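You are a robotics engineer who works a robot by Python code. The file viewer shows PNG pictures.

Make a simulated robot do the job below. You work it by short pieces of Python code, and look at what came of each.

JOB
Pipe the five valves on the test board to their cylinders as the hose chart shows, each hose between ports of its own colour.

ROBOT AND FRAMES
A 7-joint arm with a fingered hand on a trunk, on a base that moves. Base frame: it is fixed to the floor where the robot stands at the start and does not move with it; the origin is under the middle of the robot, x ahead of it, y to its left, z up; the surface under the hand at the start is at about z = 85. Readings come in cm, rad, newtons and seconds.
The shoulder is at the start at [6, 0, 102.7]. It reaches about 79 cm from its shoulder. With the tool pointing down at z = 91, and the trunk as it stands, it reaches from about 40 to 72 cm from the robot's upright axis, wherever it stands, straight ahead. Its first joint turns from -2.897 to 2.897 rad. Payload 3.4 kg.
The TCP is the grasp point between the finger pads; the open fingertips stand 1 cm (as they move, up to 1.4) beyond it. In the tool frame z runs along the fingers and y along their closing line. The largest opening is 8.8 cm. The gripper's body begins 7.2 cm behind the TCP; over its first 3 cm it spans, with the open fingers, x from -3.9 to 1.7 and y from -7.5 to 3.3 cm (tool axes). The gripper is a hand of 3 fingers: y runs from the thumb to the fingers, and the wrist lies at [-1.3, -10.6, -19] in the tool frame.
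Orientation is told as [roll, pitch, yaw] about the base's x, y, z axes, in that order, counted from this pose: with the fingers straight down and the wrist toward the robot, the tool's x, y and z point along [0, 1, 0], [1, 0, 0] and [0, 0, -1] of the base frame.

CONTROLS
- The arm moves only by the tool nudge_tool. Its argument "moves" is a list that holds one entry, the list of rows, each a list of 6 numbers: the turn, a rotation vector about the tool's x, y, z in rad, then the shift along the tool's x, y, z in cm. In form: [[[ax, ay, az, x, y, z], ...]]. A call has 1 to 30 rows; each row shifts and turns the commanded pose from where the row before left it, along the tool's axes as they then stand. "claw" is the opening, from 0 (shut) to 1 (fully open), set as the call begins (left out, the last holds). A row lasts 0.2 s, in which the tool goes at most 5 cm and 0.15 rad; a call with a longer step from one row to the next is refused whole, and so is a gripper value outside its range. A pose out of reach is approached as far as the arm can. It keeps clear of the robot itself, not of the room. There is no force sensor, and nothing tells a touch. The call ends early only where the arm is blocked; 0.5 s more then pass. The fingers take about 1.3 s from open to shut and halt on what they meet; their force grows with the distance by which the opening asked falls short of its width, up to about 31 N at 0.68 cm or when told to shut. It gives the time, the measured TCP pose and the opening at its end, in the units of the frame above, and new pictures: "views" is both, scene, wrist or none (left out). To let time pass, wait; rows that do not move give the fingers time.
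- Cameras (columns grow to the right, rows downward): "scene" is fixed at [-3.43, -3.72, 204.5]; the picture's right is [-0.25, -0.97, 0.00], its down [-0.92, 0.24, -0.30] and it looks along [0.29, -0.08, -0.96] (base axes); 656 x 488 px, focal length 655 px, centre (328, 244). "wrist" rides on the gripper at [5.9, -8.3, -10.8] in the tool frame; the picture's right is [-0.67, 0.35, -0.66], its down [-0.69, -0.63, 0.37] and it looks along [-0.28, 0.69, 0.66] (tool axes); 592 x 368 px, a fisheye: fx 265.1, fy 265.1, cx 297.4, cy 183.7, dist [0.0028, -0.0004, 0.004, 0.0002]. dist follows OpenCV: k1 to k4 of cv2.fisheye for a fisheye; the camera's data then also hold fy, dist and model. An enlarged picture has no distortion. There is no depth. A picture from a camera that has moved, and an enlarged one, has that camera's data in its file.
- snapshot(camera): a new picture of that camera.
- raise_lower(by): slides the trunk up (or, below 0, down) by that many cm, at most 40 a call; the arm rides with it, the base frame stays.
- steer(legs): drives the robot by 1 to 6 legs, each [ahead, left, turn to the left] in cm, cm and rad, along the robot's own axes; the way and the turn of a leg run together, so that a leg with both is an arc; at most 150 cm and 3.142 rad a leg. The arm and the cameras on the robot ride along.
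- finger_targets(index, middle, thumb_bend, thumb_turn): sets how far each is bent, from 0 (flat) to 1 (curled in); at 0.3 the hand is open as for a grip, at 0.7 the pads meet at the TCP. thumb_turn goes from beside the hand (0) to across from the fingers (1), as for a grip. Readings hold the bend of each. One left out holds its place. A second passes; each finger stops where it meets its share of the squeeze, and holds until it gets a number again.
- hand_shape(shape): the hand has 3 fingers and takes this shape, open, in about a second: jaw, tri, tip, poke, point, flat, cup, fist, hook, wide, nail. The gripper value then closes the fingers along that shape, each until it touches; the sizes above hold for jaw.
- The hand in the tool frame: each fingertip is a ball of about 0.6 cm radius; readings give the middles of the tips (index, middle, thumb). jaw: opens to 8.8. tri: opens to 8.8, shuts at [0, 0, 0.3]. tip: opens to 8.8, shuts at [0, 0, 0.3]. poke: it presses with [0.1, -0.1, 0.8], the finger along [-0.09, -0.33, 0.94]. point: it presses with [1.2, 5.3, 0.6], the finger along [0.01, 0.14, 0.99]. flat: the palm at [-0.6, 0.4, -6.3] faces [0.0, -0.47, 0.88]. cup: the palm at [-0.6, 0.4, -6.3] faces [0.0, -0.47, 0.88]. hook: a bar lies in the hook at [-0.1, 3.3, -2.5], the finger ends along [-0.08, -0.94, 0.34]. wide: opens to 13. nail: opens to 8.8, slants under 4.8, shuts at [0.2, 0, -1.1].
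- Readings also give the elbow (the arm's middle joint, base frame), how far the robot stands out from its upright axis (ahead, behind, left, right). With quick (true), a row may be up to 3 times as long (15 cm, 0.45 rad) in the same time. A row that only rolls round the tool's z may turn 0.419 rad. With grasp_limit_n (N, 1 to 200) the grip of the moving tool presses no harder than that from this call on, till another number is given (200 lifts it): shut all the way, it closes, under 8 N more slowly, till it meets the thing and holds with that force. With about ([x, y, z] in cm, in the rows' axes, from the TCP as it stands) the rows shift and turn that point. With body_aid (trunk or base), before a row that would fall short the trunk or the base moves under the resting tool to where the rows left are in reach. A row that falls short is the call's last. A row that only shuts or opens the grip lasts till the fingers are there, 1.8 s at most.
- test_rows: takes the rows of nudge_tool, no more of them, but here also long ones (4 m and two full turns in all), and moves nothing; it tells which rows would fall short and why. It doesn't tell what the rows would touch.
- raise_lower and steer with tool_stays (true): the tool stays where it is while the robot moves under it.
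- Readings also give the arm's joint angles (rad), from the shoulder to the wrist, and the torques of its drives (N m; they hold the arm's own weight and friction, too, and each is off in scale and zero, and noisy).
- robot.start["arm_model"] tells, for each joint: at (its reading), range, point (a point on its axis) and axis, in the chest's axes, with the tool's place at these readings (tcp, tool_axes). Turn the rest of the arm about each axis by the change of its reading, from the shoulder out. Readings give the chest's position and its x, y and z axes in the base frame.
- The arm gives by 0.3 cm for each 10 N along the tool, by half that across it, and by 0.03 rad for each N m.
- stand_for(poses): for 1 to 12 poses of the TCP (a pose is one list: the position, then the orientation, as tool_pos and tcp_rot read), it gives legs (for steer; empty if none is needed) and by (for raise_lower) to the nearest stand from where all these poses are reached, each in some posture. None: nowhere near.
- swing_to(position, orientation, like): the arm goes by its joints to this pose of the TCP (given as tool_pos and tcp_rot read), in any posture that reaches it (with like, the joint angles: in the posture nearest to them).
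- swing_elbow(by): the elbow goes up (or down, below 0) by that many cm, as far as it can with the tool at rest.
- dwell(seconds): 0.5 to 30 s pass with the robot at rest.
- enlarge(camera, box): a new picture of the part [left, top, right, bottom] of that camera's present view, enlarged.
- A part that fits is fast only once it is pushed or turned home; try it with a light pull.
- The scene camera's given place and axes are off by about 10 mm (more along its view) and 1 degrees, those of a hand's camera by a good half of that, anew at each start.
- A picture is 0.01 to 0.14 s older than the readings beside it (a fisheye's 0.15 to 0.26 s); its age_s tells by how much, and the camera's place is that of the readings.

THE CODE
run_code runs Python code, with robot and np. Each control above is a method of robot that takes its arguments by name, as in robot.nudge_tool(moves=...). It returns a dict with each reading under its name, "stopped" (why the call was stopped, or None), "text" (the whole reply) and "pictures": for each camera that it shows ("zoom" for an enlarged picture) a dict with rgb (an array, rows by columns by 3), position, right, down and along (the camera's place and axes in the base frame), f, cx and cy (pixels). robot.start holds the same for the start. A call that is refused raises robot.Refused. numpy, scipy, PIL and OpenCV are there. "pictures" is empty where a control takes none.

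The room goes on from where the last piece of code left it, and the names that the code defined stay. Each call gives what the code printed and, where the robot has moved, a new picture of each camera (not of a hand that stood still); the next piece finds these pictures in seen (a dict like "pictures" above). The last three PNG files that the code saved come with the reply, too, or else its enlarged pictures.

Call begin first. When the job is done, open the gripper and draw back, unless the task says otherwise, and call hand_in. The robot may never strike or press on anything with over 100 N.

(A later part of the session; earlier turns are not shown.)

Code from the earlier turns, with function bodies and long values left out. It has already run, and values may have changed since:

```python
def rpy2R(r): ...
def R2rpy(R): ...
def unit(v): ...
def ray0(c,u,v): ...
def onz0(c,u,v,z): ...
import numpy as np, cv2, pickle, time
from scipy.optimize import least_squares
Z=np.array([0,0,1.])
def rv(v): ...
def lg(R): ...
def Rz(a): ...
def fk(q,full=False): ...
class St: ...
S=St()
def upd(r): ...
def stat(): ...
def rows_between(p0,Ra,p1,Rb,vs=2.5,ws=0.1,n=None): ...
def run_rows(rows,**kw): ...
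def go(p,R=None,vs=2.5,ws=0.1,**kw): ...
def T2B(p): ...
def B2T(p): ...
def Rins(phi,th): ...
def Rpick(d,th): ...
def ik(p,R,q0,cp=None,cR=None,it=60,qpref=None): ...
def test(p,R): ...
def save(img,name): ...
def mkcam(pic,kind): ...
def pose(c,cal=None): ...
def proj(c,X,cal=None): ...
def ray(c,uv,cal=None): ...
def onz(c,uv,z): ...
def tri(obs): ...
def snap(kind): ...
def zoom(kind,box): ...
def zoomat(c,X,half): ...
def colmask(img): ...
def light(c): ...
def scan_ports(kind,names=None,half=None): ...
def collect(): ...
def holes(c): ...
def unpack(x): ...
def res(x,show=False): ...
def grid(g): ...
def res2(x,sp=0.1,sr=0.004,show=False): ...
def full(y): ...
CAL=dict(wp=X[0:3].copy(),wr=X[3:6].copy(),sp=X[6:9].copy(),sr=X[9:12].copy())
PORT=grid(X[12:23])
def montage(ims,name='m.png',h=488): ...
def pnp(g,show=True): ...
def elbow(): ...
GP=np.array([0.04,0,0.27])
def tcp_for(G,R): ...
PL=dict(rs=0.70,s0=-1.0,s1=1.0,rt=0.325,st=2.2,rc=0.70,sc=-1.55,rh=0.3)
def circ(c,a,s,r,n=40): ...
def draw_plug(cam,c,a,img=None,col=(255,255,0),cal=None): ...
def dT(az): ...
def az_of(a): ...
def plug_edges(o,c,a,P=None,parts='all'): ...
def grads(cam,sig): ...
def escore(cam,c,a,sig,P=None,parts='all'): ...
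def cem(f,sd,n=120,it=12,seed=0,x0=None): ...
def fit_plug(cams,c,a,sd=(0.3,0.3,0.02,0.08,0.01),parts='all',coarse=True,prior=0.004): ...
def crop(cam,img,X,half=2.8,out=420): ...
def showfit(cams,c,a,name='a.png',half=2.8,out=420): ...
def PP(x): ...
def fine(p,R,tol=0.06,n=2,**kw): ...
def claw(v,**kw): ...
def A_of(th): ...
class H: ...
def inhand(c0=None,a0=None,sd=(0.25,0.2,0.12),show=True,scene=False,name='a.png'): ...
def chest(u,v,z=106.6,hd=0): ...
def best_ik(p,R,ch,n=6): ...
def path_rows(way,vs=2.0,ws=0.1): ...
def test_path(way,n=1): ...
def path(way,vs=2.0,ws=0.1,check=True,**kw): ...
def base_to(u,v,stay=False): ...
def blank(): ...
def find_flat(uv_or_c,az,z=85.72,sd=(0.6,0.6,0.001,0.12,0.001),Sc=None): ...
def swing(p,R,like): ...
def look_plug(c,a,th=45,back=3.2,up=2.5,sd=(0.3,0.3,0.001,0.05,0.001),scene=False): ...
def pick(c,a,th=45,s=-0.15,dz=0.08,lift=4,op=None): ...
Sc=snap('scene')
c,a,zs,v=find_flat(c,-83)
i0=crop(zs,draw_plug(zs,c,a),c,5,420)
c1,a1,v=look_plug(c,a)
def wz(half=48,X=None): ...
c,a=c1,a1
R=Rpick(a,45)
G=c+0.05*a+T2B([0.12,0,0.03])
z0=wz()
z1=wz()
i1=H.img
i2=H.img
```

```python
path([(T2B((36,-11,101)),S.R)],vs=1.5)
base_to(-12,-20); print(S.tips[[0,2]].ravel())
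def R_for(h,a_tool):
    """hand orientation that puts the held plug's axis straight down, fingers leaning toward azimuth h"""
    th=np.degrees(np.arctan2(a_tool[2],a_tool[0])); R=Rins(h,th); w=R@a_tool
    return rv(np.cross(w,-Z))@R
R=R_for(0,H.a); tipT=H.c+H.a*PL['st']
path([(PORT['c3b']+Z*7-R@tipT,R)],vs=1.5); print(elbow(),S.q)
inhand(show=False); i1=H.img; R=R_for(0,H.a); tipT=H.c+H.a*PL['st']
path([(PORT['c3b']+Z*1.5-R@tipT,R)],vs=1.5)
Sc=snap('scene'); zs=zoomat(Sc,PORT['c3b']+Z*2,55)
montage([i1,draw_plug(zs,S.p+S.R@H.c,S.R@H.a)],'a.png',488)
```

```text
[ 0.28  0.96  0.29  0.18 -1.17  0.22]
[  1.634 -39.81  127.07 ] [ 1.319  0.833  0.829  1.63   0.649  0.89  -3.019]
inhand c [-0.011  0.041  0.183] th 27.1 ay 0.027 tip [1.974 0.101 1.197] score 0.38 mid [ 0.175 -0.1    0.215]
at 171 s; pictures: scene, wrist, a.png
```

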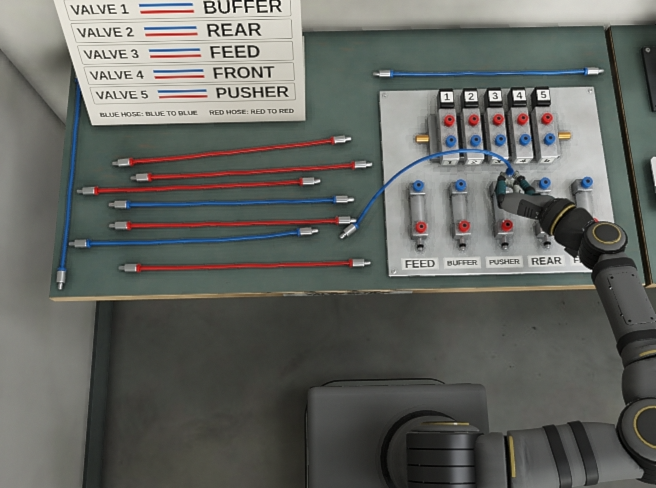

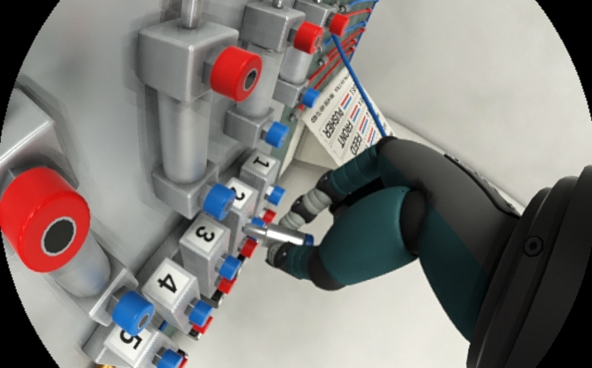

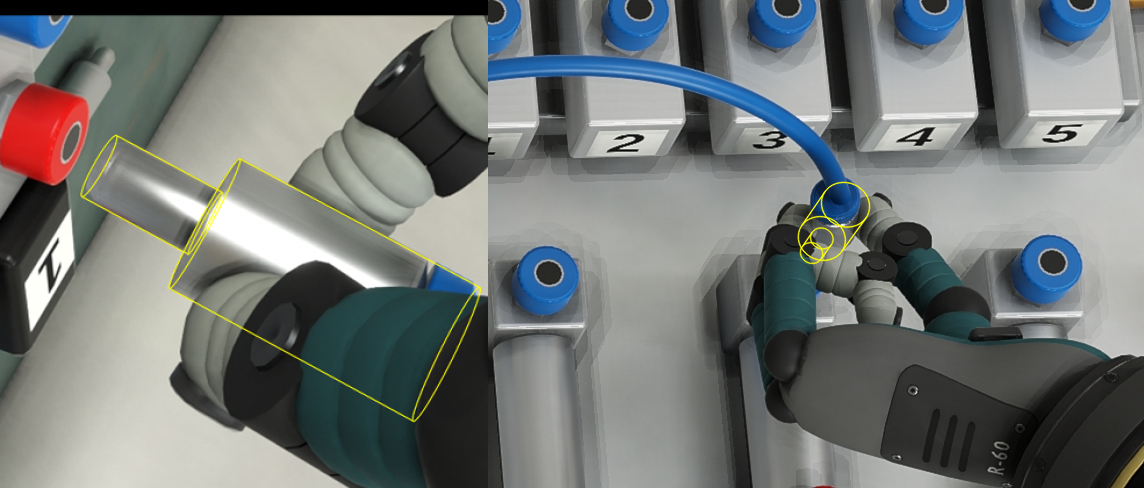

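```python
lib14=r'''
def near_ports(Wc,k=6):
    o,M=pose(Wc); out=[]
    for n,X in PORT.items():
        if n in USED: continue
        u=proj(Wc,X); d=X-o
        if 25<u[0]<300 and 25<u[1]<345 and -d[2]/np.linalg.norm(d)>0.14: out.append((np.linalg.norm(d),n))
    return [n for _,n in sorted(out)[:k]]
USED=set()
def locate(k=6,extra=()):
    Wc=snap('wrist'); names=list(dict.fromkeys(list(extra)+near_ports(Wc,k))); g=scan_ports('wrist',names)
    g={n:v for n,v in g.items() if n not in USED}
    if len(g)<2: print('few ports',list(g)); 
    if not g: H.p,H.R,H.cj=S.p,S.R,CAL; return
    H.p,H.R,H.cj=pnp(g); H.g=g
def fixcam(z):
    """the same picture with the board-fitted camera pose built in"""
    o,M=pose(z,H.cj); z=dict(z); z['c0']=o-z['R']@CAL['wp']; z['M0']=rv(-z['R']@CAL['wr'])@M; return z
'''
exec(lib14); open('lib14.py','w').write(lib14)
t0=time.time(); locate(extra=['c3b']); print(list(H.g),time.time()-t0)
t0=time.time(); inhand(show=False,sd=(.1,.1,.1)); print(time.time()-t0)
zw=fixcam(H.z); Sc=snap('scene'); zs=zoomat(Sc,PORT['c3b']+Z*4,55)
c=H.p+H.R@H.c; a=H.R@H.a
print('tip-port',B2T(c+a*PL['st']-PORT['c3b']),'axis',B2T(a))
im=draw_plug(zs,c,a); im2=draw_plug(zw,c,a); cv2.polylines(im2,[np.round(proj(zw,circ(PORT['c3b'],Z,0,0.39))).astype(np.int32)],True,(0,255,0),1)
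montage([im2,crop(zs,im,c,2.2,592)],'a.png',592)
```

```text
pnp n 3 rms 0.01 true-read [ 0.117  0.032 -0.057] rot [-0.     0.    -0.003]
['c3b', 'c4r', 'c3r'] 12.267574310302734
inhand c [-0.037 -0.052  0.285] th 31.4 ay 0.094 tip [1.859 0.157 1.44 ] score 0.43 mid [ 0.39  -0.165  0.335]
5.31998872756958
tip-port [0.293 0.147 1.38 ] axis [ 0.077  0.065 -0.995]
at 178 s; pictures: a.png
```

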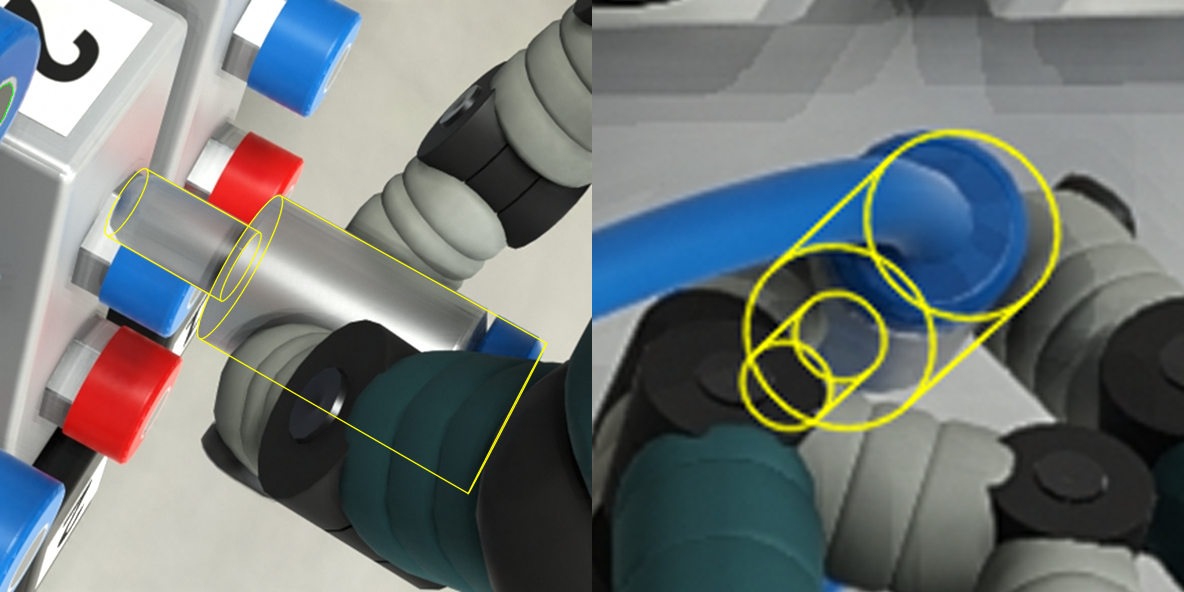

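```python
print(S.tips)
def joint_fit(zw,zs,c,a,sd=(0.15,0.15,0.15,0.12,0.12),ws=1.0):
    e1=unit(np.cross(a,H.R[:,1])); e2=np.cross(a,e1); sd=np.array(sd)
    def P(x): return c+x[0]*a+x[1]*e1+x[2]*e2, unit(a+x[3]*e1+x[4]*e2)
    def f(x,sg):
        cc,aa=P(x); v=escore(zw,cc,aa,sg)
        if zs is not None: v+=ws*escore(zs,cc,aa,max(0.7,sg/2.5))
        return v-0.001*((x/sd)**2).sum()/sg
    b=sorted([cem(lambda x:f(x,3),sd,n=80,it=7,seed=s) for s in range(3)],key=lambda b:-b[0])
    b=max([cem(lambda x:f(x,1.2),[.04,.04,.04,.03,.03],n=80,it=10,x0=k[1]) for k in b[:2]],key=lambda b:b[0])
    return P(b[1])+(b[0],)
c2,a2,v=joint_fit(zw,zs,c,a); print(v,'tip-port',B2T(c2+a2*PL['st']-PORT['c3b']),'axis',B2T(a2),'tool',H.R.T@(c2-H.p),H.R.T@a2)
c3,a3,v=joint_fit(zw,None,c,a); print(v,'tip-port',B2T(c3+a3*PL['st']-PORT['c3b']),'axis',B2T(a3),'tool',H.R.T@(c3-H.p),H.R.T@a3)
montage([draw_plug(zw,c2,a2),crop(zs,draw_plug(zs,c2,a2),c,2.2,592)],'a.png',592)
```

```text
[[ 0.67  0.77  0.37]
 [-0.69 -0.22 -5.04]
 [ 0.11 -1.1   0.3 ]]
0.5981524076011748 tip-port [0.833 0.466 1.389] axis [ 0.191  0.124 -0.974] tool [-0.136  0.139  0.552] [0.778 0.152 0.61 ]
0.4678846468348366 tip-port [0.343 0.178 1.37 ] axis [ 0.071  0.06  -0.996] tool [-0.059 -0.008  0.344] [0.854 0.088 0.513]
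at 178 s; pictures: a.png
```

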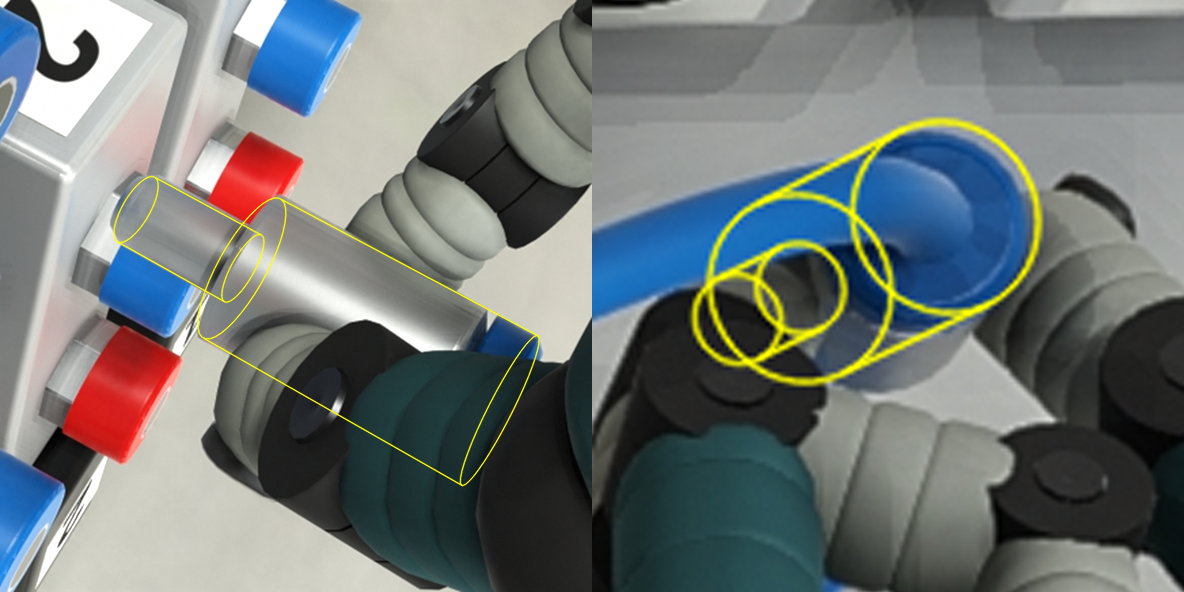

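```python
def a_from_tips(th):
    L=S.tips[0]-S.tips[2]; a=A_of(th); a[1]=-(L[0]*a[0]+L[2]*a[2])/L[1]; return unit(a)
for th in (15,22):
    a0=H.R@a_from_tips(th); c0=H.p+H.R@np.array([0.05,-0.05,0.2])
    c2,a2,v=joint_fit(zw,zs,c0,a0,sd=(.15,.12,.12,.06,.06)); print(v,'tip-port',B2T(c2+a2*PL['st']-PORT['c3b']),'axis',B2T(a2),'tool',H.R.T@(c2-H.p),H.R.T@a2)
    c3,a3,v=joint_fit(zw,None,c0,a0,sd=(.15,.12,.12,.06,.06)); print(v,'tip-port',B2T(c3+a3*PL['st']-PORT['c3b']),'axis',B2T(a3),'tool',H.R.T@(c3-H.p),H.R.T@a3)
montage([draw_plug(zw,c2,a2),crop(zs,draw_plug(zs,c2,a2),c,2.2,592)],'a.png',592)
```

```text
0.41776778985937363 tip-port [-0.693 -0.479  1.445] axis [-0.241 -0.141 -0.96 ] tool [ 0.105 -0.219  0.045] [ 0.968 -0.115  0.223]
0.40608812755747087 tip-port [0.338 0.174 1.369] axis [ 0.064  0.055 -0.996] tool [-0.063 -0.001  0.352] [0.857 0.083 0.508]
0.42546685348140134 tip-port [ 0.394 -1.006  1.207] axis [ 0.043 -0.277 -0.96 ] tool [ 0.117 -0.433  0.562] [ 0.842 -0.25   0.478]
0.3877706504265484 tip-port [ 0.021 -0.018  1.358] axis [ 0.01   0.029 -1.   ] tool [ 0.033 -0.135  0.18 ] [0.885 0.057 0.462]
at 178 s; pictures: a.png
```

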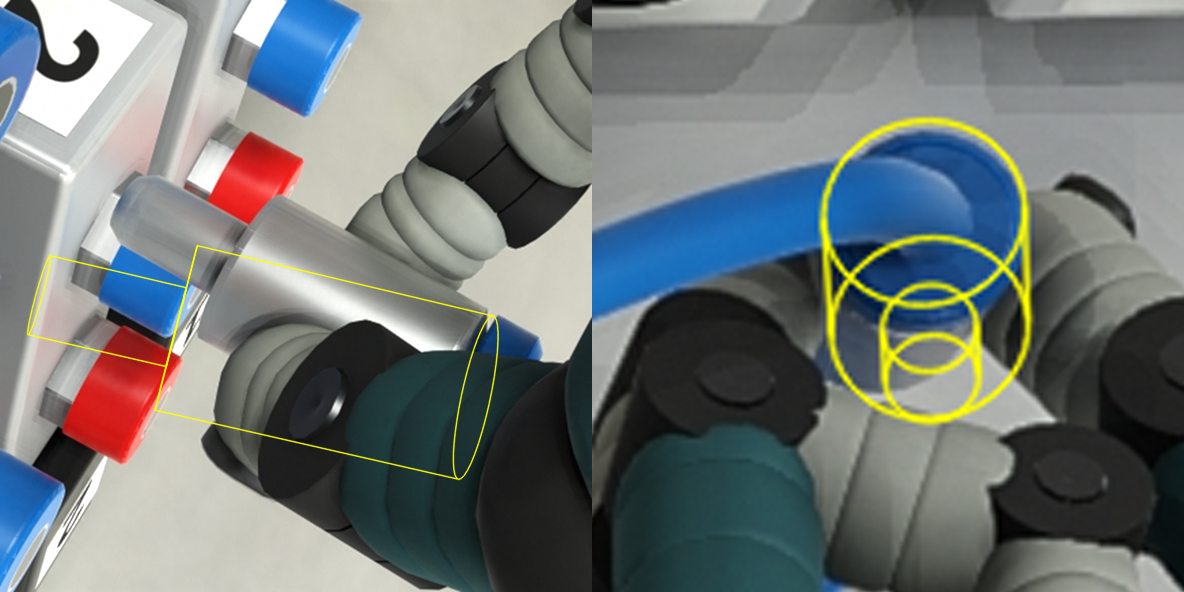

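```python
lib15=r'''
def model_pts(o,c,a,kind):
    P=PL; v=c-o; dist=np.linalg.norm(v-a*(a@v)); v=unit(v-a*(a@v)); n=np.cross(a,v); X=[];T=[];Wt=[];ID=[]
    def line(s0,s1,r,k,w,i):
        s=np.linspace(s0,s1,k)[:,None]; e=r/dist
        for sg in (1,-1): X.append(c+a*s+r*(sg*n*np.sqrt(1-e*e)-v*e)); T.append(np.tile(a,(k,1))); Wt.append(np.full(k,w)); ID.append(np.full(k,i))
    def arc(s,r,t0,t1,k,w,i):
        t=np.radians(np.linspace(t0,t1,k))[:,None]
        X.append(c+a*s+r*(np.sin(t)*n-np.cos(t)*v)); T.append(np.cos(t)*n+np.sin(t)*v); Wt.append(np.full(k,w)); ID.append(np.full(k,i))
    so=(o-c)@a; fr=(H.front if getattr(H,'front',None) is not None and kind=='wrist' else so>P['s1'])
    line(P['s0']+0.1,P['s1']-0.1,P['rs'],20,1,0); line(P['s1']+0.35,P['st']-0.25,P['rt'],8,1,1)
    line(P['sc']+0.15,P['s0']-0.1,P['rc'],4,1,2)
    if kind=='wrist':
        arc(P['s1'],P['rs']-0.02,-72,72,20,1,3); arc(P['s0']-0.03,P['rs'],-72,72,16,0.6,4)
        arc(P['st'],P['rt']-0.1,-50,50,5,0.7,5) if not fr else arc(P['st'],P['rt']-0.1,130,230,5,0.7,5)
    if fr: arc(P['sc']+0.04,P['rc']-0.04,-75,75,10,0.5,6)
    else: arc(P['sc']+0.07,P['rc']-0.03,100,260,18,1.0 if kind=='scene' else 0.5,6)
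    if kind=='scene':
        arc(P['s0']-0.03,P['rc'],-75,75,16,1,4); arc(P['s1'],P['rs'],-75,75,12,0.7,3)
    return np.vstack(X),np.vstack(T),np.concatenate(Wt),np.concatenate(ID)
def occluded(cam,X):
    """hidden behind the thumb or index (capsules from the finger readings)"""
    o,_=pose(cam); out=np.zeros(len(X),bool); p,R=cam.get('hp',cam['p']),cam.get('hR',cam['R']); tp=cam.get('tips')
    if tp is None: return out
    th,ix=tp[2],tp[0]
    caps=[(th,th+[0,-0.9,-1.3],0.68),(th+[0,-0.9,-1.3],th+[0,-1.3,-4],0.8)]
    if cam['kind']=='scene': caps+=[(ix,ix+[0.1,1.0,-1.0],0.65),(ix+[0.1,1.0,-1.0],ix+[0.3,2.0,-2.8],0.75),(np.array([-.7,-.2,-4.5]),np.array([-.8,0,-2.6]),0.8),(np.array([-.8,0,-2.6]),np.array([-.8,2.2,-2.6]),0.8)]
    D=o-X; D/=np.linalg.norm(D,axis=1)[:,None]
    for A,B,r in caps:
        for t in np.linspace(0,1,6):
            q=p+R@(A+(B-A)*t); w=q-X; l=(w*D).sum(1)
            out|=(l>-0.1)&(np.linalg.norm(w-D*l[:,None],axis=1)<r)
    return out
def chan(cam):
    if 'ch' not in cam: cam['ch']=cv2.GaussianBlur(np.sqrt(cam['rgb'].astype(np.float32)+8),(0,0),0.9)
    return cam['ch']
def profiles(cam,u,nrm,L):
    s=np.arange(-L-1,L+1.01,1.0); t=np.c_[nrm[:,1],-nrm[:,0]]; f=chan(cam); acc=0
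    for k in ((-3,-1.5,0,1.5,3) if cam['kind']=='wrist' else (-1,0,1)):
        P=u[:,None,:]+nrm[:,None,:]*s[None,:,None]+t[:,None,:]*k-0.5
        acc=acc+cv2.remap(f,P[...,0].astype(np.float32),P[...,1].astype(np.float32),cv2.INTER_LINEAR,borderMode=cv2.BORDER_REPLICATE)
    acc=acc/(5 if cam['kind']=='wrist' else 3)
    return np.linalg.norm(acc[:,2:]-acc[:,:-2],axis=2)/2,s[1:-1]
def rapid(cams,c,a,prior=None,sched=(14,10,7,5,4,3,3),sdp=(0.3,0.3,0.3,0.15,0.15)):
    a=unit(a); e1=unit(np.cross(a,[0.3,0.5,0.8] if abs(a[2])>0.95 else Z)); e2=np.cross(a,e1); c0,a0=np.array(c),a; x=np.zeros(5); sdp=np.array(sdp)
    def P(x): return c0+x[0]*a0+x[1]*e1+x[2]*e2, unit(a0+x[3]*e1+x[4]*e2)
    for L in sched:
        Js=[];rs=[];ws=[];q=[];tot=0
        for cam in cams:
            o,_=pose(cam); X,T,Wt,ID=model_pts(o,*P(x),cam['kind']); u=proj(cam,X); t=proj(cam,X+0.02*T)-u; t/=np.linalg.norm(t,axis=1)[:,None]+1e-9; nr=np.c_[-t[:,1],t[:,0]]
            hh,ww=cam['rgb'].shape[:2]; ok=~occluded(cam,X)&(u[:,0]>3)&(u[:,1]>3)&(u[:,0]<ww-3)&(u[:,1]<hh-3)
            Lc=L if cam['kind']=='wrist' else max(2,int(round(L*0.5))); g,s=profiles(cam,u,nr,Lc)
            pk=np.zeros_like(g); pk[:,1:-1]=np.where((g[:,1:-1]>=g[:,:-2])&(g[:,1:-1]>=g[:,2:]),g[:,1:-1],0)
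            sc=np.tanh(pk/0.25)*np.exp(-0.5*(s/(0.6*Lc))**2); j=np.clip(sc.argmax(1),1,len(s)-2); i=np.arange(len(j)); gm,g0,gp=g[i,j-1],g[i,j],g[i,j+1]
            d=s[j]+np.clip(0.5*(gm-gp)/(gm-2*g0+gp-1e-9),-0.5,0.5); st=np.tanh(pk[i,j]/0.25)*ok
            J=np.zeros((len(X),5))
            for k in range(5):
                dx=np.zeros(5); dx[k]=1e-3; hold=getattr(H,'front',None); H.front=(o-P(x)[0])@P(x)[1]>PL['s1']; X2=model_pts(o,*P(x+dx),cam['kind'])[0]; H.front=hold
                J[:,k]=((proj(cam,X2)-u)*nr).sum(1)/1e-3 if len(X2)==len(X) else 0
            Js.append(J); rs.append(d); ws.append(Wt*st); q.append(np.full(len(d),max(0.35*Lc,1.0 if cam['kind']=='wrist' else 0.6))); tot+=(Wt*ok).sum()
            cam['dbg']=(u,nr,d,st,ID)
        J=np.vstack(Js); r=np.concatenate(rs); w=np.concatenate(ws); q=np.concatenate(q); dx=np.zeros(5)
        Jp=np.diag(1/sdp); rp=-x/sdp
        if prior is not None:
            r0=prior(*P(x)); Jq=np.array([(prior(*P(x+1e-3*np.eye(5)[k]))-r0)/1e-3 for k in range(5)]).T; Jp=np.vstack([Jp,Jq]); rp=np.r_[rp,-r0]
        for it in range(5):
            e=(r-J@dx)/q; W=w/(1+e**2)**2/q**2/4
            Hh=J.T@(J*W[:,None])+Jp.T@Jp; dx=np.linalg.solve(Hh,J.T@(W*r)+Jp.T@rp)
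        x=x+dx
    sc=float((w/(1+e**2)).sum()/tot)
    if prior is not None: sc-=0.004*float((prior(*P(x))**2).sum())
    return P(x)+(sc,)
def draw_pts(cam,img=None):
    img=np.ascontiguousarray(cam['rgb']).copy() if img is None else img
    u,nr,d,st,ID=cam['dbg']
    for p,s in zip(u,st):
        if s>0: cv2.circle(img,tuple(np.round((p-0.5)*16).astype(int)),16,(255,255,0) if s>0.5 else (255,0,255),-1,cv2.LINE_AA,4)
    return img
def tag(z): z['tips']=S.tips.copy(); z['hp']=H.p; z['hR']=H.R; return z
def multi(cams,c,a,prior=None,n=8,jit=(0.1,0.08),seed=0):
    rs=np.random.RandomState(seed); out=[rapid(cams,c+rs.randn(3)*jit[0]*(k>0),unit(a+rs.randn(3)*jit[1]*(k>0)),prior) for k in range(n)]
    out.sort(key=lambda b:-b[2]); H.alts=out; return rapid(cams,out[0][0],out[0][1],prior,sched=(3,3,3))
'''
exec(lib15); open('lib15.py','w').write(lib15)
Wc=snap('wrist'); zw=tag(fixcam(zoomat(Wc,H.p+H.R@(H.c+1.4*H.a),46))); Sc=snap('scene'); zs=tag(zoomat(Sc,PORT['c3b']+Z*4,55)); print(S.tips[[0,2]].ravel())
c=H.p+H.R@H.c; a=H.R@H.a
for cams in ([zw],[zw,zs]):
    t0=time.time(); c2,a2,v=multi(cams,c,a)
    for c3,a3,v in H.alts[:4]: print(len(cams),'%.2f'%v,'tip-port',B2T(c3+a3*PL['st']-PORT['c3b']),'axis',B2T(a3),'tool',H.R.T@(c3-H.p),H.R.T@a3)
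    print(time.time()-t0)
montage([draw_pts(zw),crop(zs,draw_pts(zs),c,2.2,592)],'a.png',592)
```

```text
[ 0.67  0.77  0.37  0.11 -1.1   0.3 ]
1 0.39 tip-port [0.324 0.122 1.395] axis [ 0.079  0.025 -0.997] tool [-0.066  0.015  0.297] [0.851 0.053 0.522]
1 0.35 tip-port [0.396 0.16  1.372] axis [ 0.085  0.012 -0.996] tool [-0.073  0.081  0.359] [0.849 0.04  0.527]
1 0.34 tip-port [0.123 0.118 1.315] axis [ 0.089 -0.043 -0.995] tool [0.106 0.163 0.134] [ 0.847 -0.015  0.531]
1 0.32 tip-port [0.353 0.318 1.473] axis [ 0.094  0.141 -0.986] tool [-0.11 -0.05  0.27] [0.832 0.169 0.528]
0.27602410316467285
2 0.42 tip-port [0.459 0.203 1.395] axis [ 0.118  0.037 -0.992] tool [-0.081  0.068  0.343] [0.83  0.065 0.555]
2 0.34 tip-port [0.239 0.195 1.321] axis [ 0.124 -0.032 -0.992] tool [0.089 0.215 0.168] [ 0.828 -0.004  0.561]
2 0.34 tip-port [0.43  0.199 1.424] axis [ 0.123  0.063 -0.99 ] tool [-0.083  0.004  0.297] [0.825 0.092 0.558]
2 0.29 tip-port [0.608 0.43  1.486] axis [ 0.091  0.212 -0.973] tool [-0.215 -0.097  0.511] [0.821 0.24  0.519]
0.5784091949462891
at 179 s; pictures: a.png
```

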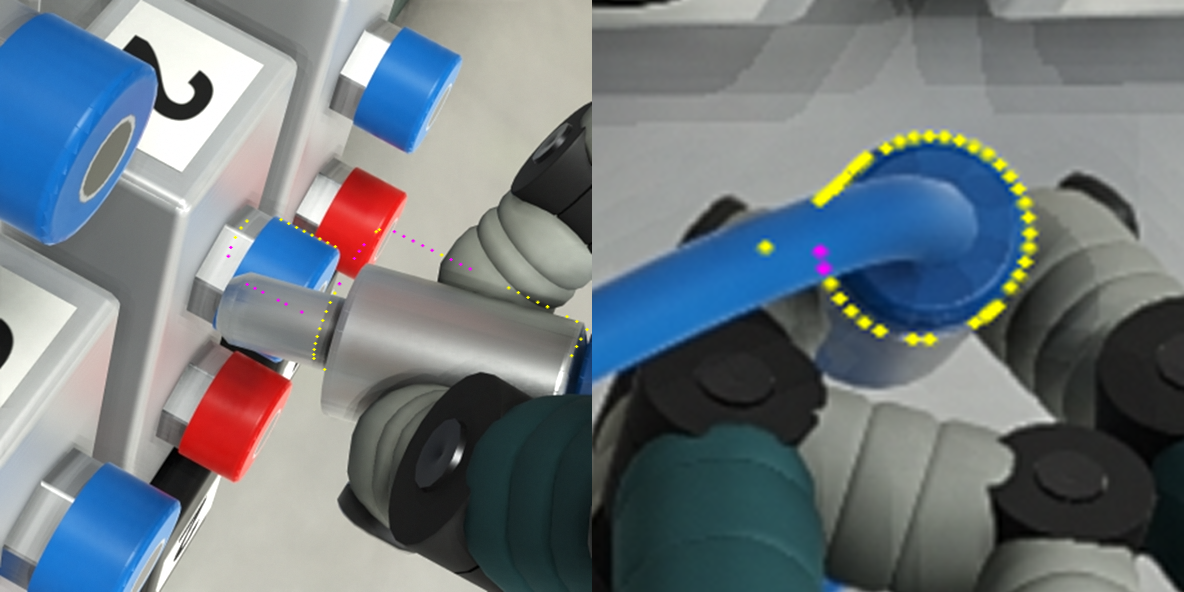

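```python
p_old=S.p.copy()
upd(robot.nudge_tool(moves=[[[0]*6]])); print(S.r['time_s'],S.tips[[0,2]].ravel(),S.p-p_old)
Wc=snap('wrist'); zw=tag(fixcam(zoomat(Wc,H.p+H.R@(H.c+1.4*H.a),46))); Sc=snap('scene'); zs=tag(zoomat(Sc,PORT['c3b']+Z*4,55))
c=H.p+H.R@np.array([0.1,-0.1,0.1]); a=H.R@a_from_tips(25); print(a_from_tips(25))
for cams in ([zw],[zw,zs]):
    t0=time.time(); c2,a2,v=multi(cams,c,a,n=40,jit=(0.12,0.09))
    for c3,a3,v in H.alts[:4]: print(len(cams),'%.2f'%v,'tip-port',B2T(c3+a3*PL['st']-PORT['c3b']),'axis',B2T(a3),'tool',H.R.T@(c3-H.p),H.R.T@a3)
montage([draw_pts(zw),crop(zs,draw_pts(zs),c,2.2,592)],'a.png',592)
```

```text
179.5 [ 0.15  0.92  0.24 -0.02 -1.16  0.28] [0. 0. 0.]
[ 0.904 -0.066  0.422]
1 0.41 tip-port [-0.095 -0.091  1.434] axis [ 0.047 -0.105 -0.993] tool [ 0.061  0.088 -0.027] [ 0.866 -0.077  0.494]
1 0.41 tip-port [-0.383 -0.374  1.369] axis [-0.117 -0.149 -0.982] tool [ 0.111 -0.094  0.087] [ 0.931 -0.122  0.343]
1 0.41 tip-port [-0.382 -0.373  1.369] axis [-0.117 -0.149 -0.982] tool [ 0.11  -0.093  0.088] [ 0.931 -0.122  0.343]
1 0.37 tip-port [-0.254 -0.118  1.448] axis [-0.032 -0.059 -0.998] tool [ 0.035 -0.043 -0.021] [ 0.905 -0.031  0.425]
2 0.46 tip-port [-0.684 -0.381  1.369] axis [-0.221 -0.116 -0.968] tool [ 0.172 -0.175  0.039] [ 0.966 -0.09   0.244]
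2 0.42 tip-port [-0.074 -0.002  1.424] axis [-0.028 -0.025 -0.999] tool [-0.025  0.     0.14 ] [0.903 0.003 0.429]
2 0.42 tip-port [0.097 0.054 1.432] axis [ 0.021 -0.011 -1.   ] tool [-0.062  0.025  0.191] [0.881 0.017 0.472]
2 0.40 tip-port [-0.066 -0.567  1.437] axis [-0.029 -0.178 -0.984] tool [-0.005 -0.223  0.164] [ 0.894 -0.151  0.423]
at 180 s; pictures: scene, wrist, a.png
```

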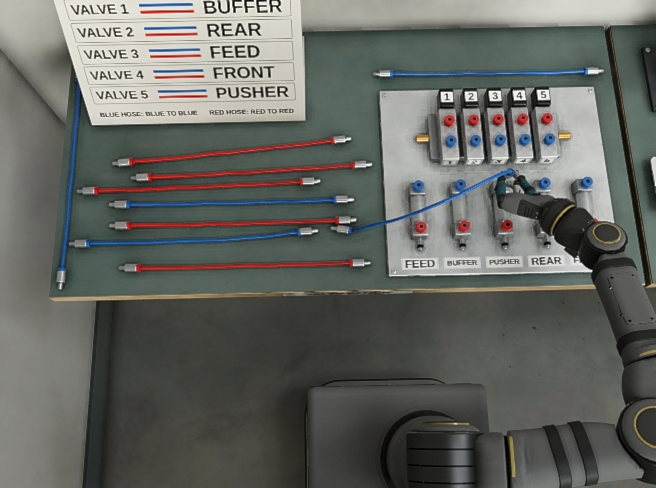

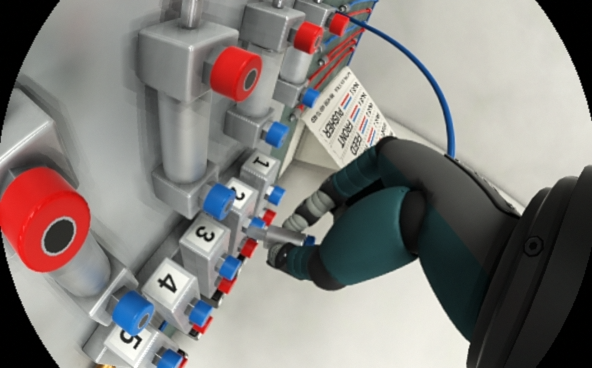

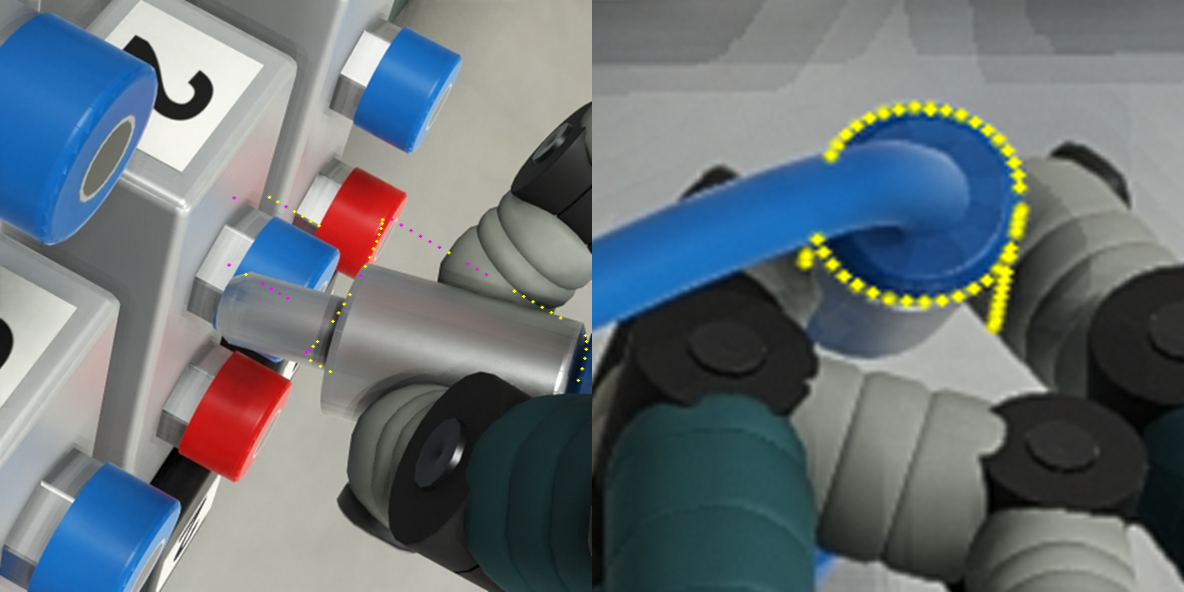

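```python
def wide(cams,ths,prior=None,ss=(-0.3,0,0.3),ns=(-0.15,0.0,0.15)):
    mid=(S.tips[0]+S.tips[2])/2; out=[]
    for th in ths:
        at=a_from_tips(th); n=np.cross([0,1,0],at)
        for s in ss:
            for k in ns: out.append(rapid(cams,H.p+H.R@(mid+[-0.1,0.1,0]+s*at+k*n),H.R@at,prior,sched=(14,10,7,5,3)))
    out.sort(key=lambda b:-b[2]); H.alts=out; return rapid(cams,out[0][0],out[0][1],prior,sched=(4,3,3))
for cams in ([zw],[zw,zs]):
    t0=time.time(); c2,a2,v=wide(cams,range(25,60,5))
    for c3,a3,v in H.alts[:4]: print(len(cams),'%.2f'%v,'tip-port',B2T(c3+a3*PL['st']-PORT['c3b']),'axis',B2T(a3),'tool',H.R.T@(c3-H.p),H.R.T@a3)
    print(time.time()-t0)
montage([draw_pts(zw),crop(zs,draw_pts(zs),c,2.2,592)],'a.png',592)
```

```text
1 0.46 tip-port [ 0.946 -0.198  1.566] axis [ 0.324 -0.064 -0.944] tool [-0.146 -0.11   0.343] [ 0.696 -0.035  0.718]
1 0.43 tip-port [ 0.798 -0.24   1.728] axis [ 0.283 -0.091 -0.955] tool [-0.285 -0.096  0.208] [ 0.724 -0.063  0.687]
1 0.41 tip-port [ 0.725 -0.135  1.725] axis [ 0.295 -0.071 -0.953] tool [-0.236 -0.036  0.121] [ 0.717 -0.043  0.696]
1 0.40 tip-port [-0.008 -0.118  1.401] axis [-0.024 -0.081 -0.996] tool [-0.025  0.01   0.204] [ 0.9   -0.053  0.432]
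1.6768736839294434
2 0.45 tip-port [0.295 0.083 1.57 ] axis [ 0.092 -0.013 -0.996] tool [-0.195  0.054  0.166] [0.845 0.015 0.534]
2 0.43 tip-port [ 0.045 -0.07   1.426] axis [ 0.005 -0.044 -0.999] tool [-0.046 -0.026  0.181] [ 0.889 -0.016  0.458]
2 0.43 tip-port [ 0.121 -0.016  1.434] axis [ 0.021 -0.028 -0.999] tool [-0.072 -0.009  0.211] [0.881 0.    0.473]
2 0.43 tip-port [ 0.412 -0.033  1.447] axis [ 0.11  -0.034 -0.993] tool [-0.114 -0.01   0.295] [ 0.836 -0.006  0.549]
3.485037088394165
at 180 s; pictures: a.png
```

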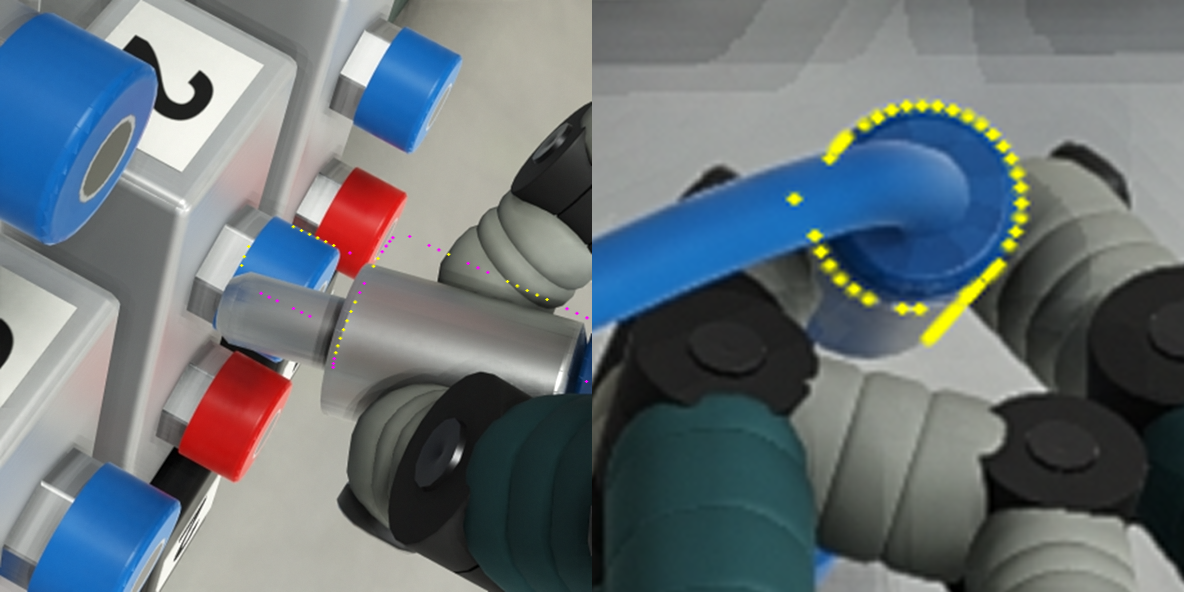

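```python
def from_clicks(zw,tip,front,mid_y=None):
    """plug pose from the stem tip and the middle of the sleeve's front rim in the wrist enlargement"""
    mid=(S.tips[0]+S.tips[2])/2
    def f(x):
        c=x[:3]; a=unit(x[3:]); C=H.p+H.R@c; A=H.R@a
        return np.r_[(proj(zw,C+A*PL['st'])-tip)/2,(proj(zw,C+A*PL['s1'])-front)/2,(c[1]-mid[1]-0.05)/0.05,(a[1]-a_from_tips(np.degrees(np.arctan2(a[2],a[0])))[1])/0.05,np.linalg.norm(x[3:])-1]
    x=least_squares(f,np.r_[mid,A_of(45)]).x; return H.p+H.R@x[:3],H.R@unit(x[3:])
c,a=from_clicks(zw,(220,308),(349,340)); print(B2T(c+a*PL['st']-PORT['c3b']),B2T(a),H.R.T@(c-H.p),H.R.T@a)
for cams in ([zw],[zw,zs]):
    c3,a3,v=rapid(cams,c,a,sched=(7,5,4,3,3,3)); print(len(cams),'%.2f'%v,'tip-port',B2T(c3+a3*PL['st']-PORT['c3b']),'axis',B2T(a3),'tool',H.R.T@(c3-H.p),H.R.T@a3)
montage([draw_pts(zw,draw_plug(zw,c,a,col=(0,255,0))),crop(zs,draw_pts(zs,draw_plug(zs,c,a,col=(0,255,0))),c,2.2,592)],'a.png',700)
```

```text
[ 0.574 -0.458  1.596] [ 0.15  -0.188 -0.971] [-0.233 -0.095  0.316] [ 0.801 -0.16   0.577]
1 0.63 tip-port [ 0.52  -0.433  1.595] axis [ 0.124 -0.176 -0.977] tool [-0.245 -0.098  0.315] [ 0.818 -0.148  0.556]
2 0.35 tip-port [ 0.524 -0.473  1.609] axis [ 0.137 -0.184 -0.973] tool [-0.24  -0.121  0.289] [ 0.809 -0.156  0.567]
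at 180 s; pictures: a.png
```

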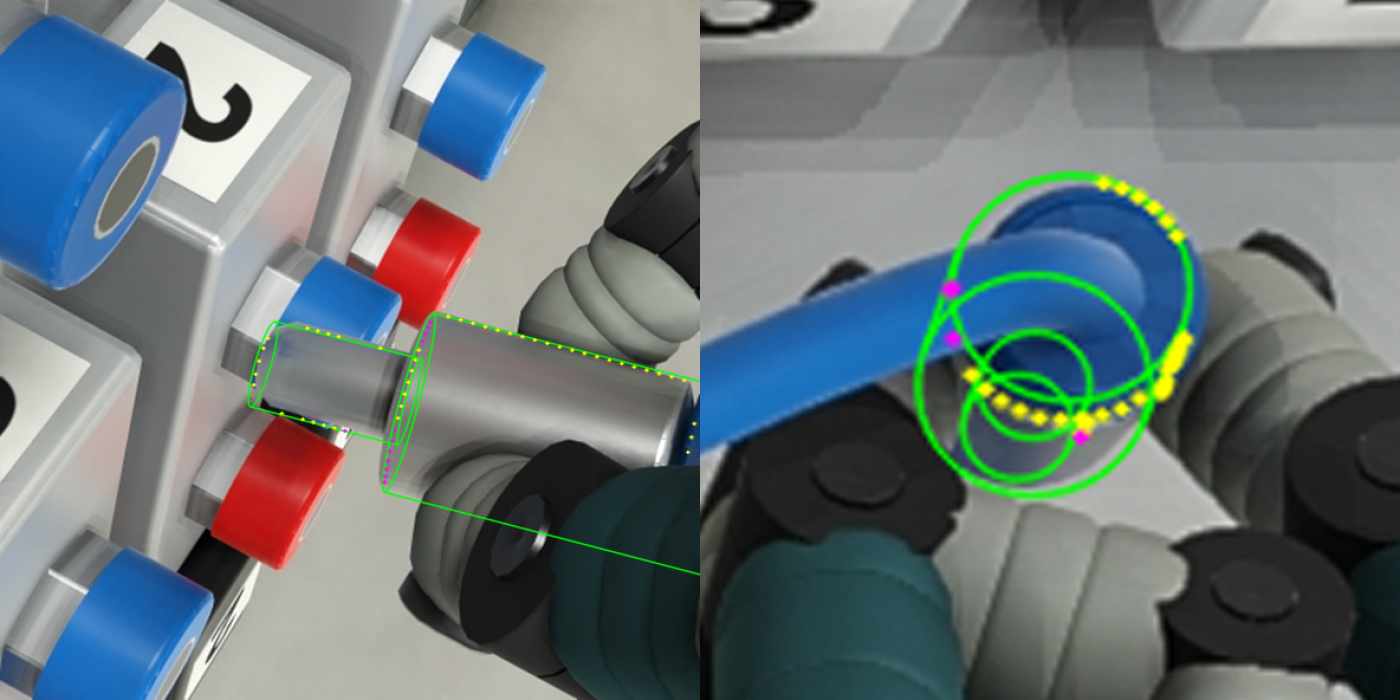

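```python
lib16=r'''
def omaps(cam,sig):
    key=('o',sig)
    if key not in cam:
        f=chan(cam); gx=cv2.Sobel(f,cv2.CV_32F,1,0)/8; gy=cv2.Sobel(f,cv2.CV_32F,0,1)/8
        A=(gx*gx).sum(2); B=(gx*gy).sum(2); C=(gy*gy).sum(2)
        A,B,C=[cv2.GaussianBlur(x,(0,0),1.2) for x in (A,B,C)]
        m=np.sqrt(A+C)+1e-6; ang=0.5*np.arctan2(2*B,A-C); coh=np.sqrt((A-C)**2+4*B*B)/m**2; st=np.tanh(m/0.3)*coh; out=[]
        for k in range(36):
            d=(ang-k*np.pi/36+np.pi/2)%np.pi-np.pi/2
            out.append(cv2.GaussianBlur(cv2.dilate((st*np.exp(-0.5*(d/0.11)**2)).astype(np.float32),np.ones((3,3))),(0,0),sig))
        cam[key]=np.array(out)
    return cam[key]
def dense(cam,poses,rng=60,step=2,top=10):
    O=omaps(cam,1.2); o,M=pose(cam); hh,ww=cam['rgb'].shape[:2]; pad=rng+2; Op=np.pad(O,((0,0),(pad,pad),(pad,pad))); hyp=[]
    for c,a in poses:
        X,T,Wt,ID=model_pts(o,c,a,cam['kind']); u=proj(cam,X); t=proj(cam,X+0.02*T)-u; k=np.round(np.arctan2(t[:,0],-t[:,1])/np.pi*36).astype(int)%36
        ok=~occluded(cam,X)&(u[:,0]>1)&(u[:,1]>1)&(u[:,0]<ww-2)&(u[:,1]<hh-2); acc=0
        for (x,y),kk,w in zip(u[ok].astype(int),k[ok],(Wt*np.where(ID==1,1.6,1))[ok]):
            acc=acc+w*Op[kk,y+pad-rng:y+pad+rng+1:step,x+pad-rng:x+pad+rng+1:step]
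        if np.isscalar(acc): continue
        acc=acc/max(Wt[ok].sum(),30)
        for rep in range(2):
            j,i=np.unravel_index(acc.argmax(),acc.shape); du=np.array([i,j])*step-rng; oo,d=ray(cam,proj(cam,c)+du)
            hyp.append((acc[j,i],oo+d*np.linalg.norm(c-oo),a)); acc[max(0,j-5):j+6,max(0,i-5):i+6]=0
    hyp.sort(key=lambda h:-h[0]); return hyp[:top]
def fprior(c,a):
    mid=(S.tips[0]+S.tips[2])/2; ct=H.R.T@(c-H.p); at=H.R.T@a; cm=ct+at*((mid-ct)@at)
    return np.array([(cm[1]-mid[1]-H.dy)/0.08,(at[1]+0.06)/0.15])
H.dy=0.03
def fit_held(zw,zs=None,ths=None):
    mid=(S.tips[0]+S.tips[2])/2; th0=np.degrees(np.arctan2(H.a[2],H.a[0])); ths=np.arange(th0-27,th0+28,2) if ths is None else ths
    poses=[(H.p+H.R@(mid+[-0.1,0.03,0]),H.R@unit(A_of(th)+[0,-0.06,0])) for th in ths]
    out=[rapid([zw],c,a,fprior,sched=(7,5,4,3,3)) for v,c,a in dense(zw,poses)]; out.sort(key=lambda b:-b[2]); c,a,vw=out[0]; v2=0
    o,_=pose(zw); los=unit(c-o); lp=unit(los-a*(a@los)); cw,aw=c,a
    if zs is not None:
        out=[rapid([zw,zs],c+los*d,unit(a+lp*t),fprior,sched=(6,4,3,3)) for d in (-0.24,-0.12,0,0.12,0.24) for t in (-0.07,0,0.07)]
        out.sort(key=lambda b:-b[2]); c,a,v2=rapid([zw,zs],out[0][0],out[0][1],fprior,sched=(3,3))
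    else: rapid([zw],c,a,fprior,sched=(3,))
    H.C,H.A=c,a; H.c=H.R.T@(c-H.p); H.a=H.R.T@a; H.v=vw; H.v2=v2; H.dtip=(c+a*PL['st']-cw-aw*PL['st'])@los
    H.img=np.hstack([crop(zw,draw_pts(zw),c+0.9*a,2.6,480)]+([crop(zs,draw_pts(zs),c,2.4,480)] if zs is not None else []))
    return c,a
def report(port=None):
    s='t%.0f score %.2f/%.2f th %.1f ay %.2f c %s dtip %.2f axis %s'%(S.r['time_s'],H.v,H.v2,np.degrees(np.arctan2(H.a[2],H.a[0])),H.a[1],H.c,H.dtip,B2T(H.A))
    if port: s+=' tip-port %s'%B2T(H.C+H.A*PL['st']-PORT[port])
    print(s)
'''
exec(lib16); open('lib16.py','w').write(lib16)
t0=time.time(); fit_held(zw,zs); report('c3b'); print(time.time()-t0); save(H.img,'a.png')
```

```text
t180 score 0.71/0.57 th 38.4 ay -0.09 c [-0.23  -0.104  0.337] dtip 0.00 axis [ 0.197 -0.121 -0.973] tip-port [ 0.696 -0.316  1.579]
2.174170732498169
at 180 s; pictures: a.png
```

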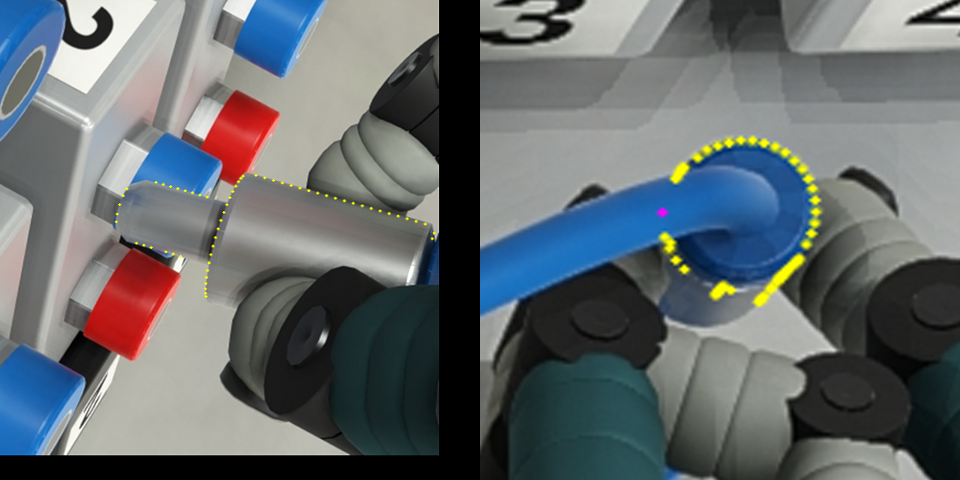

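```python
lib17=r'''
def rel_rows(steps,vs=0.5,ws=0.06):
    """steps: list of (pivot shift, rotation vector about that pivot); pivot = plug tip; all in the board-fitted frame"""
    rows=[]; p,R=H.p.copy(),H.R.copy(); tipT=H.c+H.a*PL['st']
    for st in steps:
        d,w=st[:2]; v=st[2] if len(st)>2 else vs; n=max(1,int(np.ceil(max(np.linalg.norm(d)/v,np.linalg.norm(w)/ws))))
        for i in range(n):
            T=p+R@tipT+np.array(d)/n; R1=rv(np.array(w)/n)@R; p1=T-R1@tipT
            rows+=rows_between(p,R,p1,R1,n=1); p,R=p1,R1
    return rows,p,R
def rel(steps,**kw):
    rows,p,R=rel_rows(steps,**kw); run_rows(rows); H.p,H.R=p,R
def upright(A):
    w=np.cross(A,-Z); s=np.linalg.norm(w); return w/(s+1e-9)*np.arcsin(min(s,1))
def measure(port,scene=True,k=4,refresh=True,ths=None):
    locate(k=k,extra=[port])
    if refresh: upd(robot.nudge_tool(moves=[[[0]*6]]))
    Wc=snap('wrist'); z=zoomat(Wc,S.p+S.R@(H.c+1.1*H.a),46)
    dR=H.R@H.R0.T
    zw=tag(fixcam(z)); zs=None
    if scene: zs=tag(zoomat(SCAM,H.p+H.R@H.c,55))
    H.zw,H.zs=zw,zs; fit_held(zw,zs,ths); report(port)
    im=draw_pts(zw); cv2.polylines(im,[np.round((proj(zw,circ(PORT[port],Z,0,0.39))-0.5)*16).astype(np.int32)],True,(0,255,0),1,cv2.LINE_AA,4)
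    H.img=np.hstack([im]+([crop(zs,draw_pts(zs),H.C,2.4,592)] if zs is not None else []))
def tip_err(port): return H.C+H.A*PL['st']-PORT[port]
'''
exec(lib17); open('lib17.py','w').write(lib17)
SCAM=Sc; H.R0=np.eye(3)
rel([(Z*0.6-tip_err('c3b'),upright(H.A))]); upd(robot.dwell(seconds=2))
t0=time.time(); measure('c3b'); print(time.time()-t0,S.tips[[0,2]].ravel()); save(H.img,'a.png')
```

```text
pnp n 5 rms 0.44 true-read [ 0.08  -0.108  0.046] rot [ 0.004  0.002 -0.   ]
t183 score 0.69/0.68 th 36.8 ay -0.07 c [0.033 0.082 0.291] dtip 0.18 axis [-0.031  0.025 -0.999] tip-port [-0.211  0.118  0.63 ]
12.654168605804443 [ 0.15  0.92  0.24  0.   -1.09  0.18]
at 183 s; pictures: scene, wrist, a.png
```

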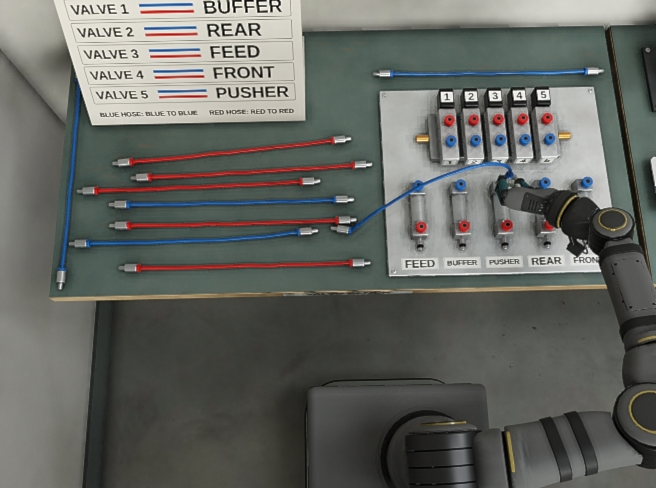

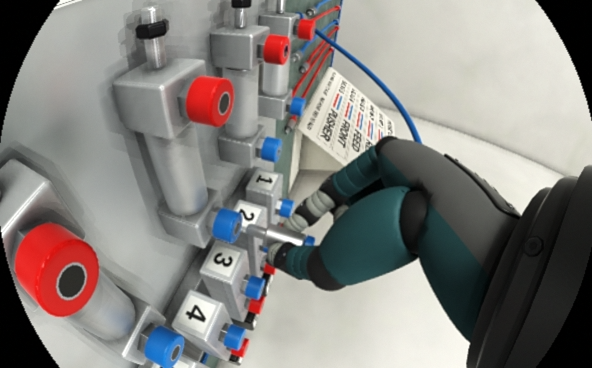

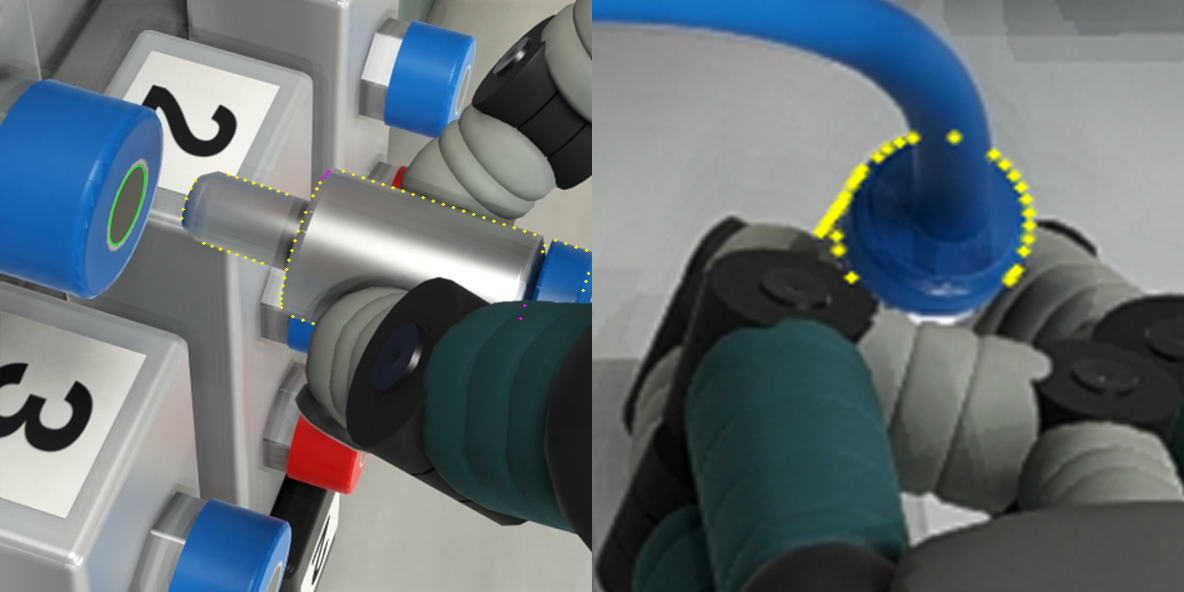

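```python
e=tip_err('c3b'); rel([(-e+Z*0.25+T2B([0.03,0.02,0]),upright(H.A)),(-Z*0.5,np.zeros(3),0.15)])
measure('c3b'); save(H.img,'a.png')
```

```text
pnp n 2 rms 0.00 true-read [ 0.115 -0.036 -0.05 ] rot [-0.    -0.    -0.001]
t185 score 0.70/0.67 th 35.6 ay -0.09 c [-0.115  0.06   0.299] dtip 0.12 axis [-0.024 -0.017 -1.   ] tip-port [-0.032 -0.006 -0.212]
at 185 s; pictures: scene, wrist, a.png
```

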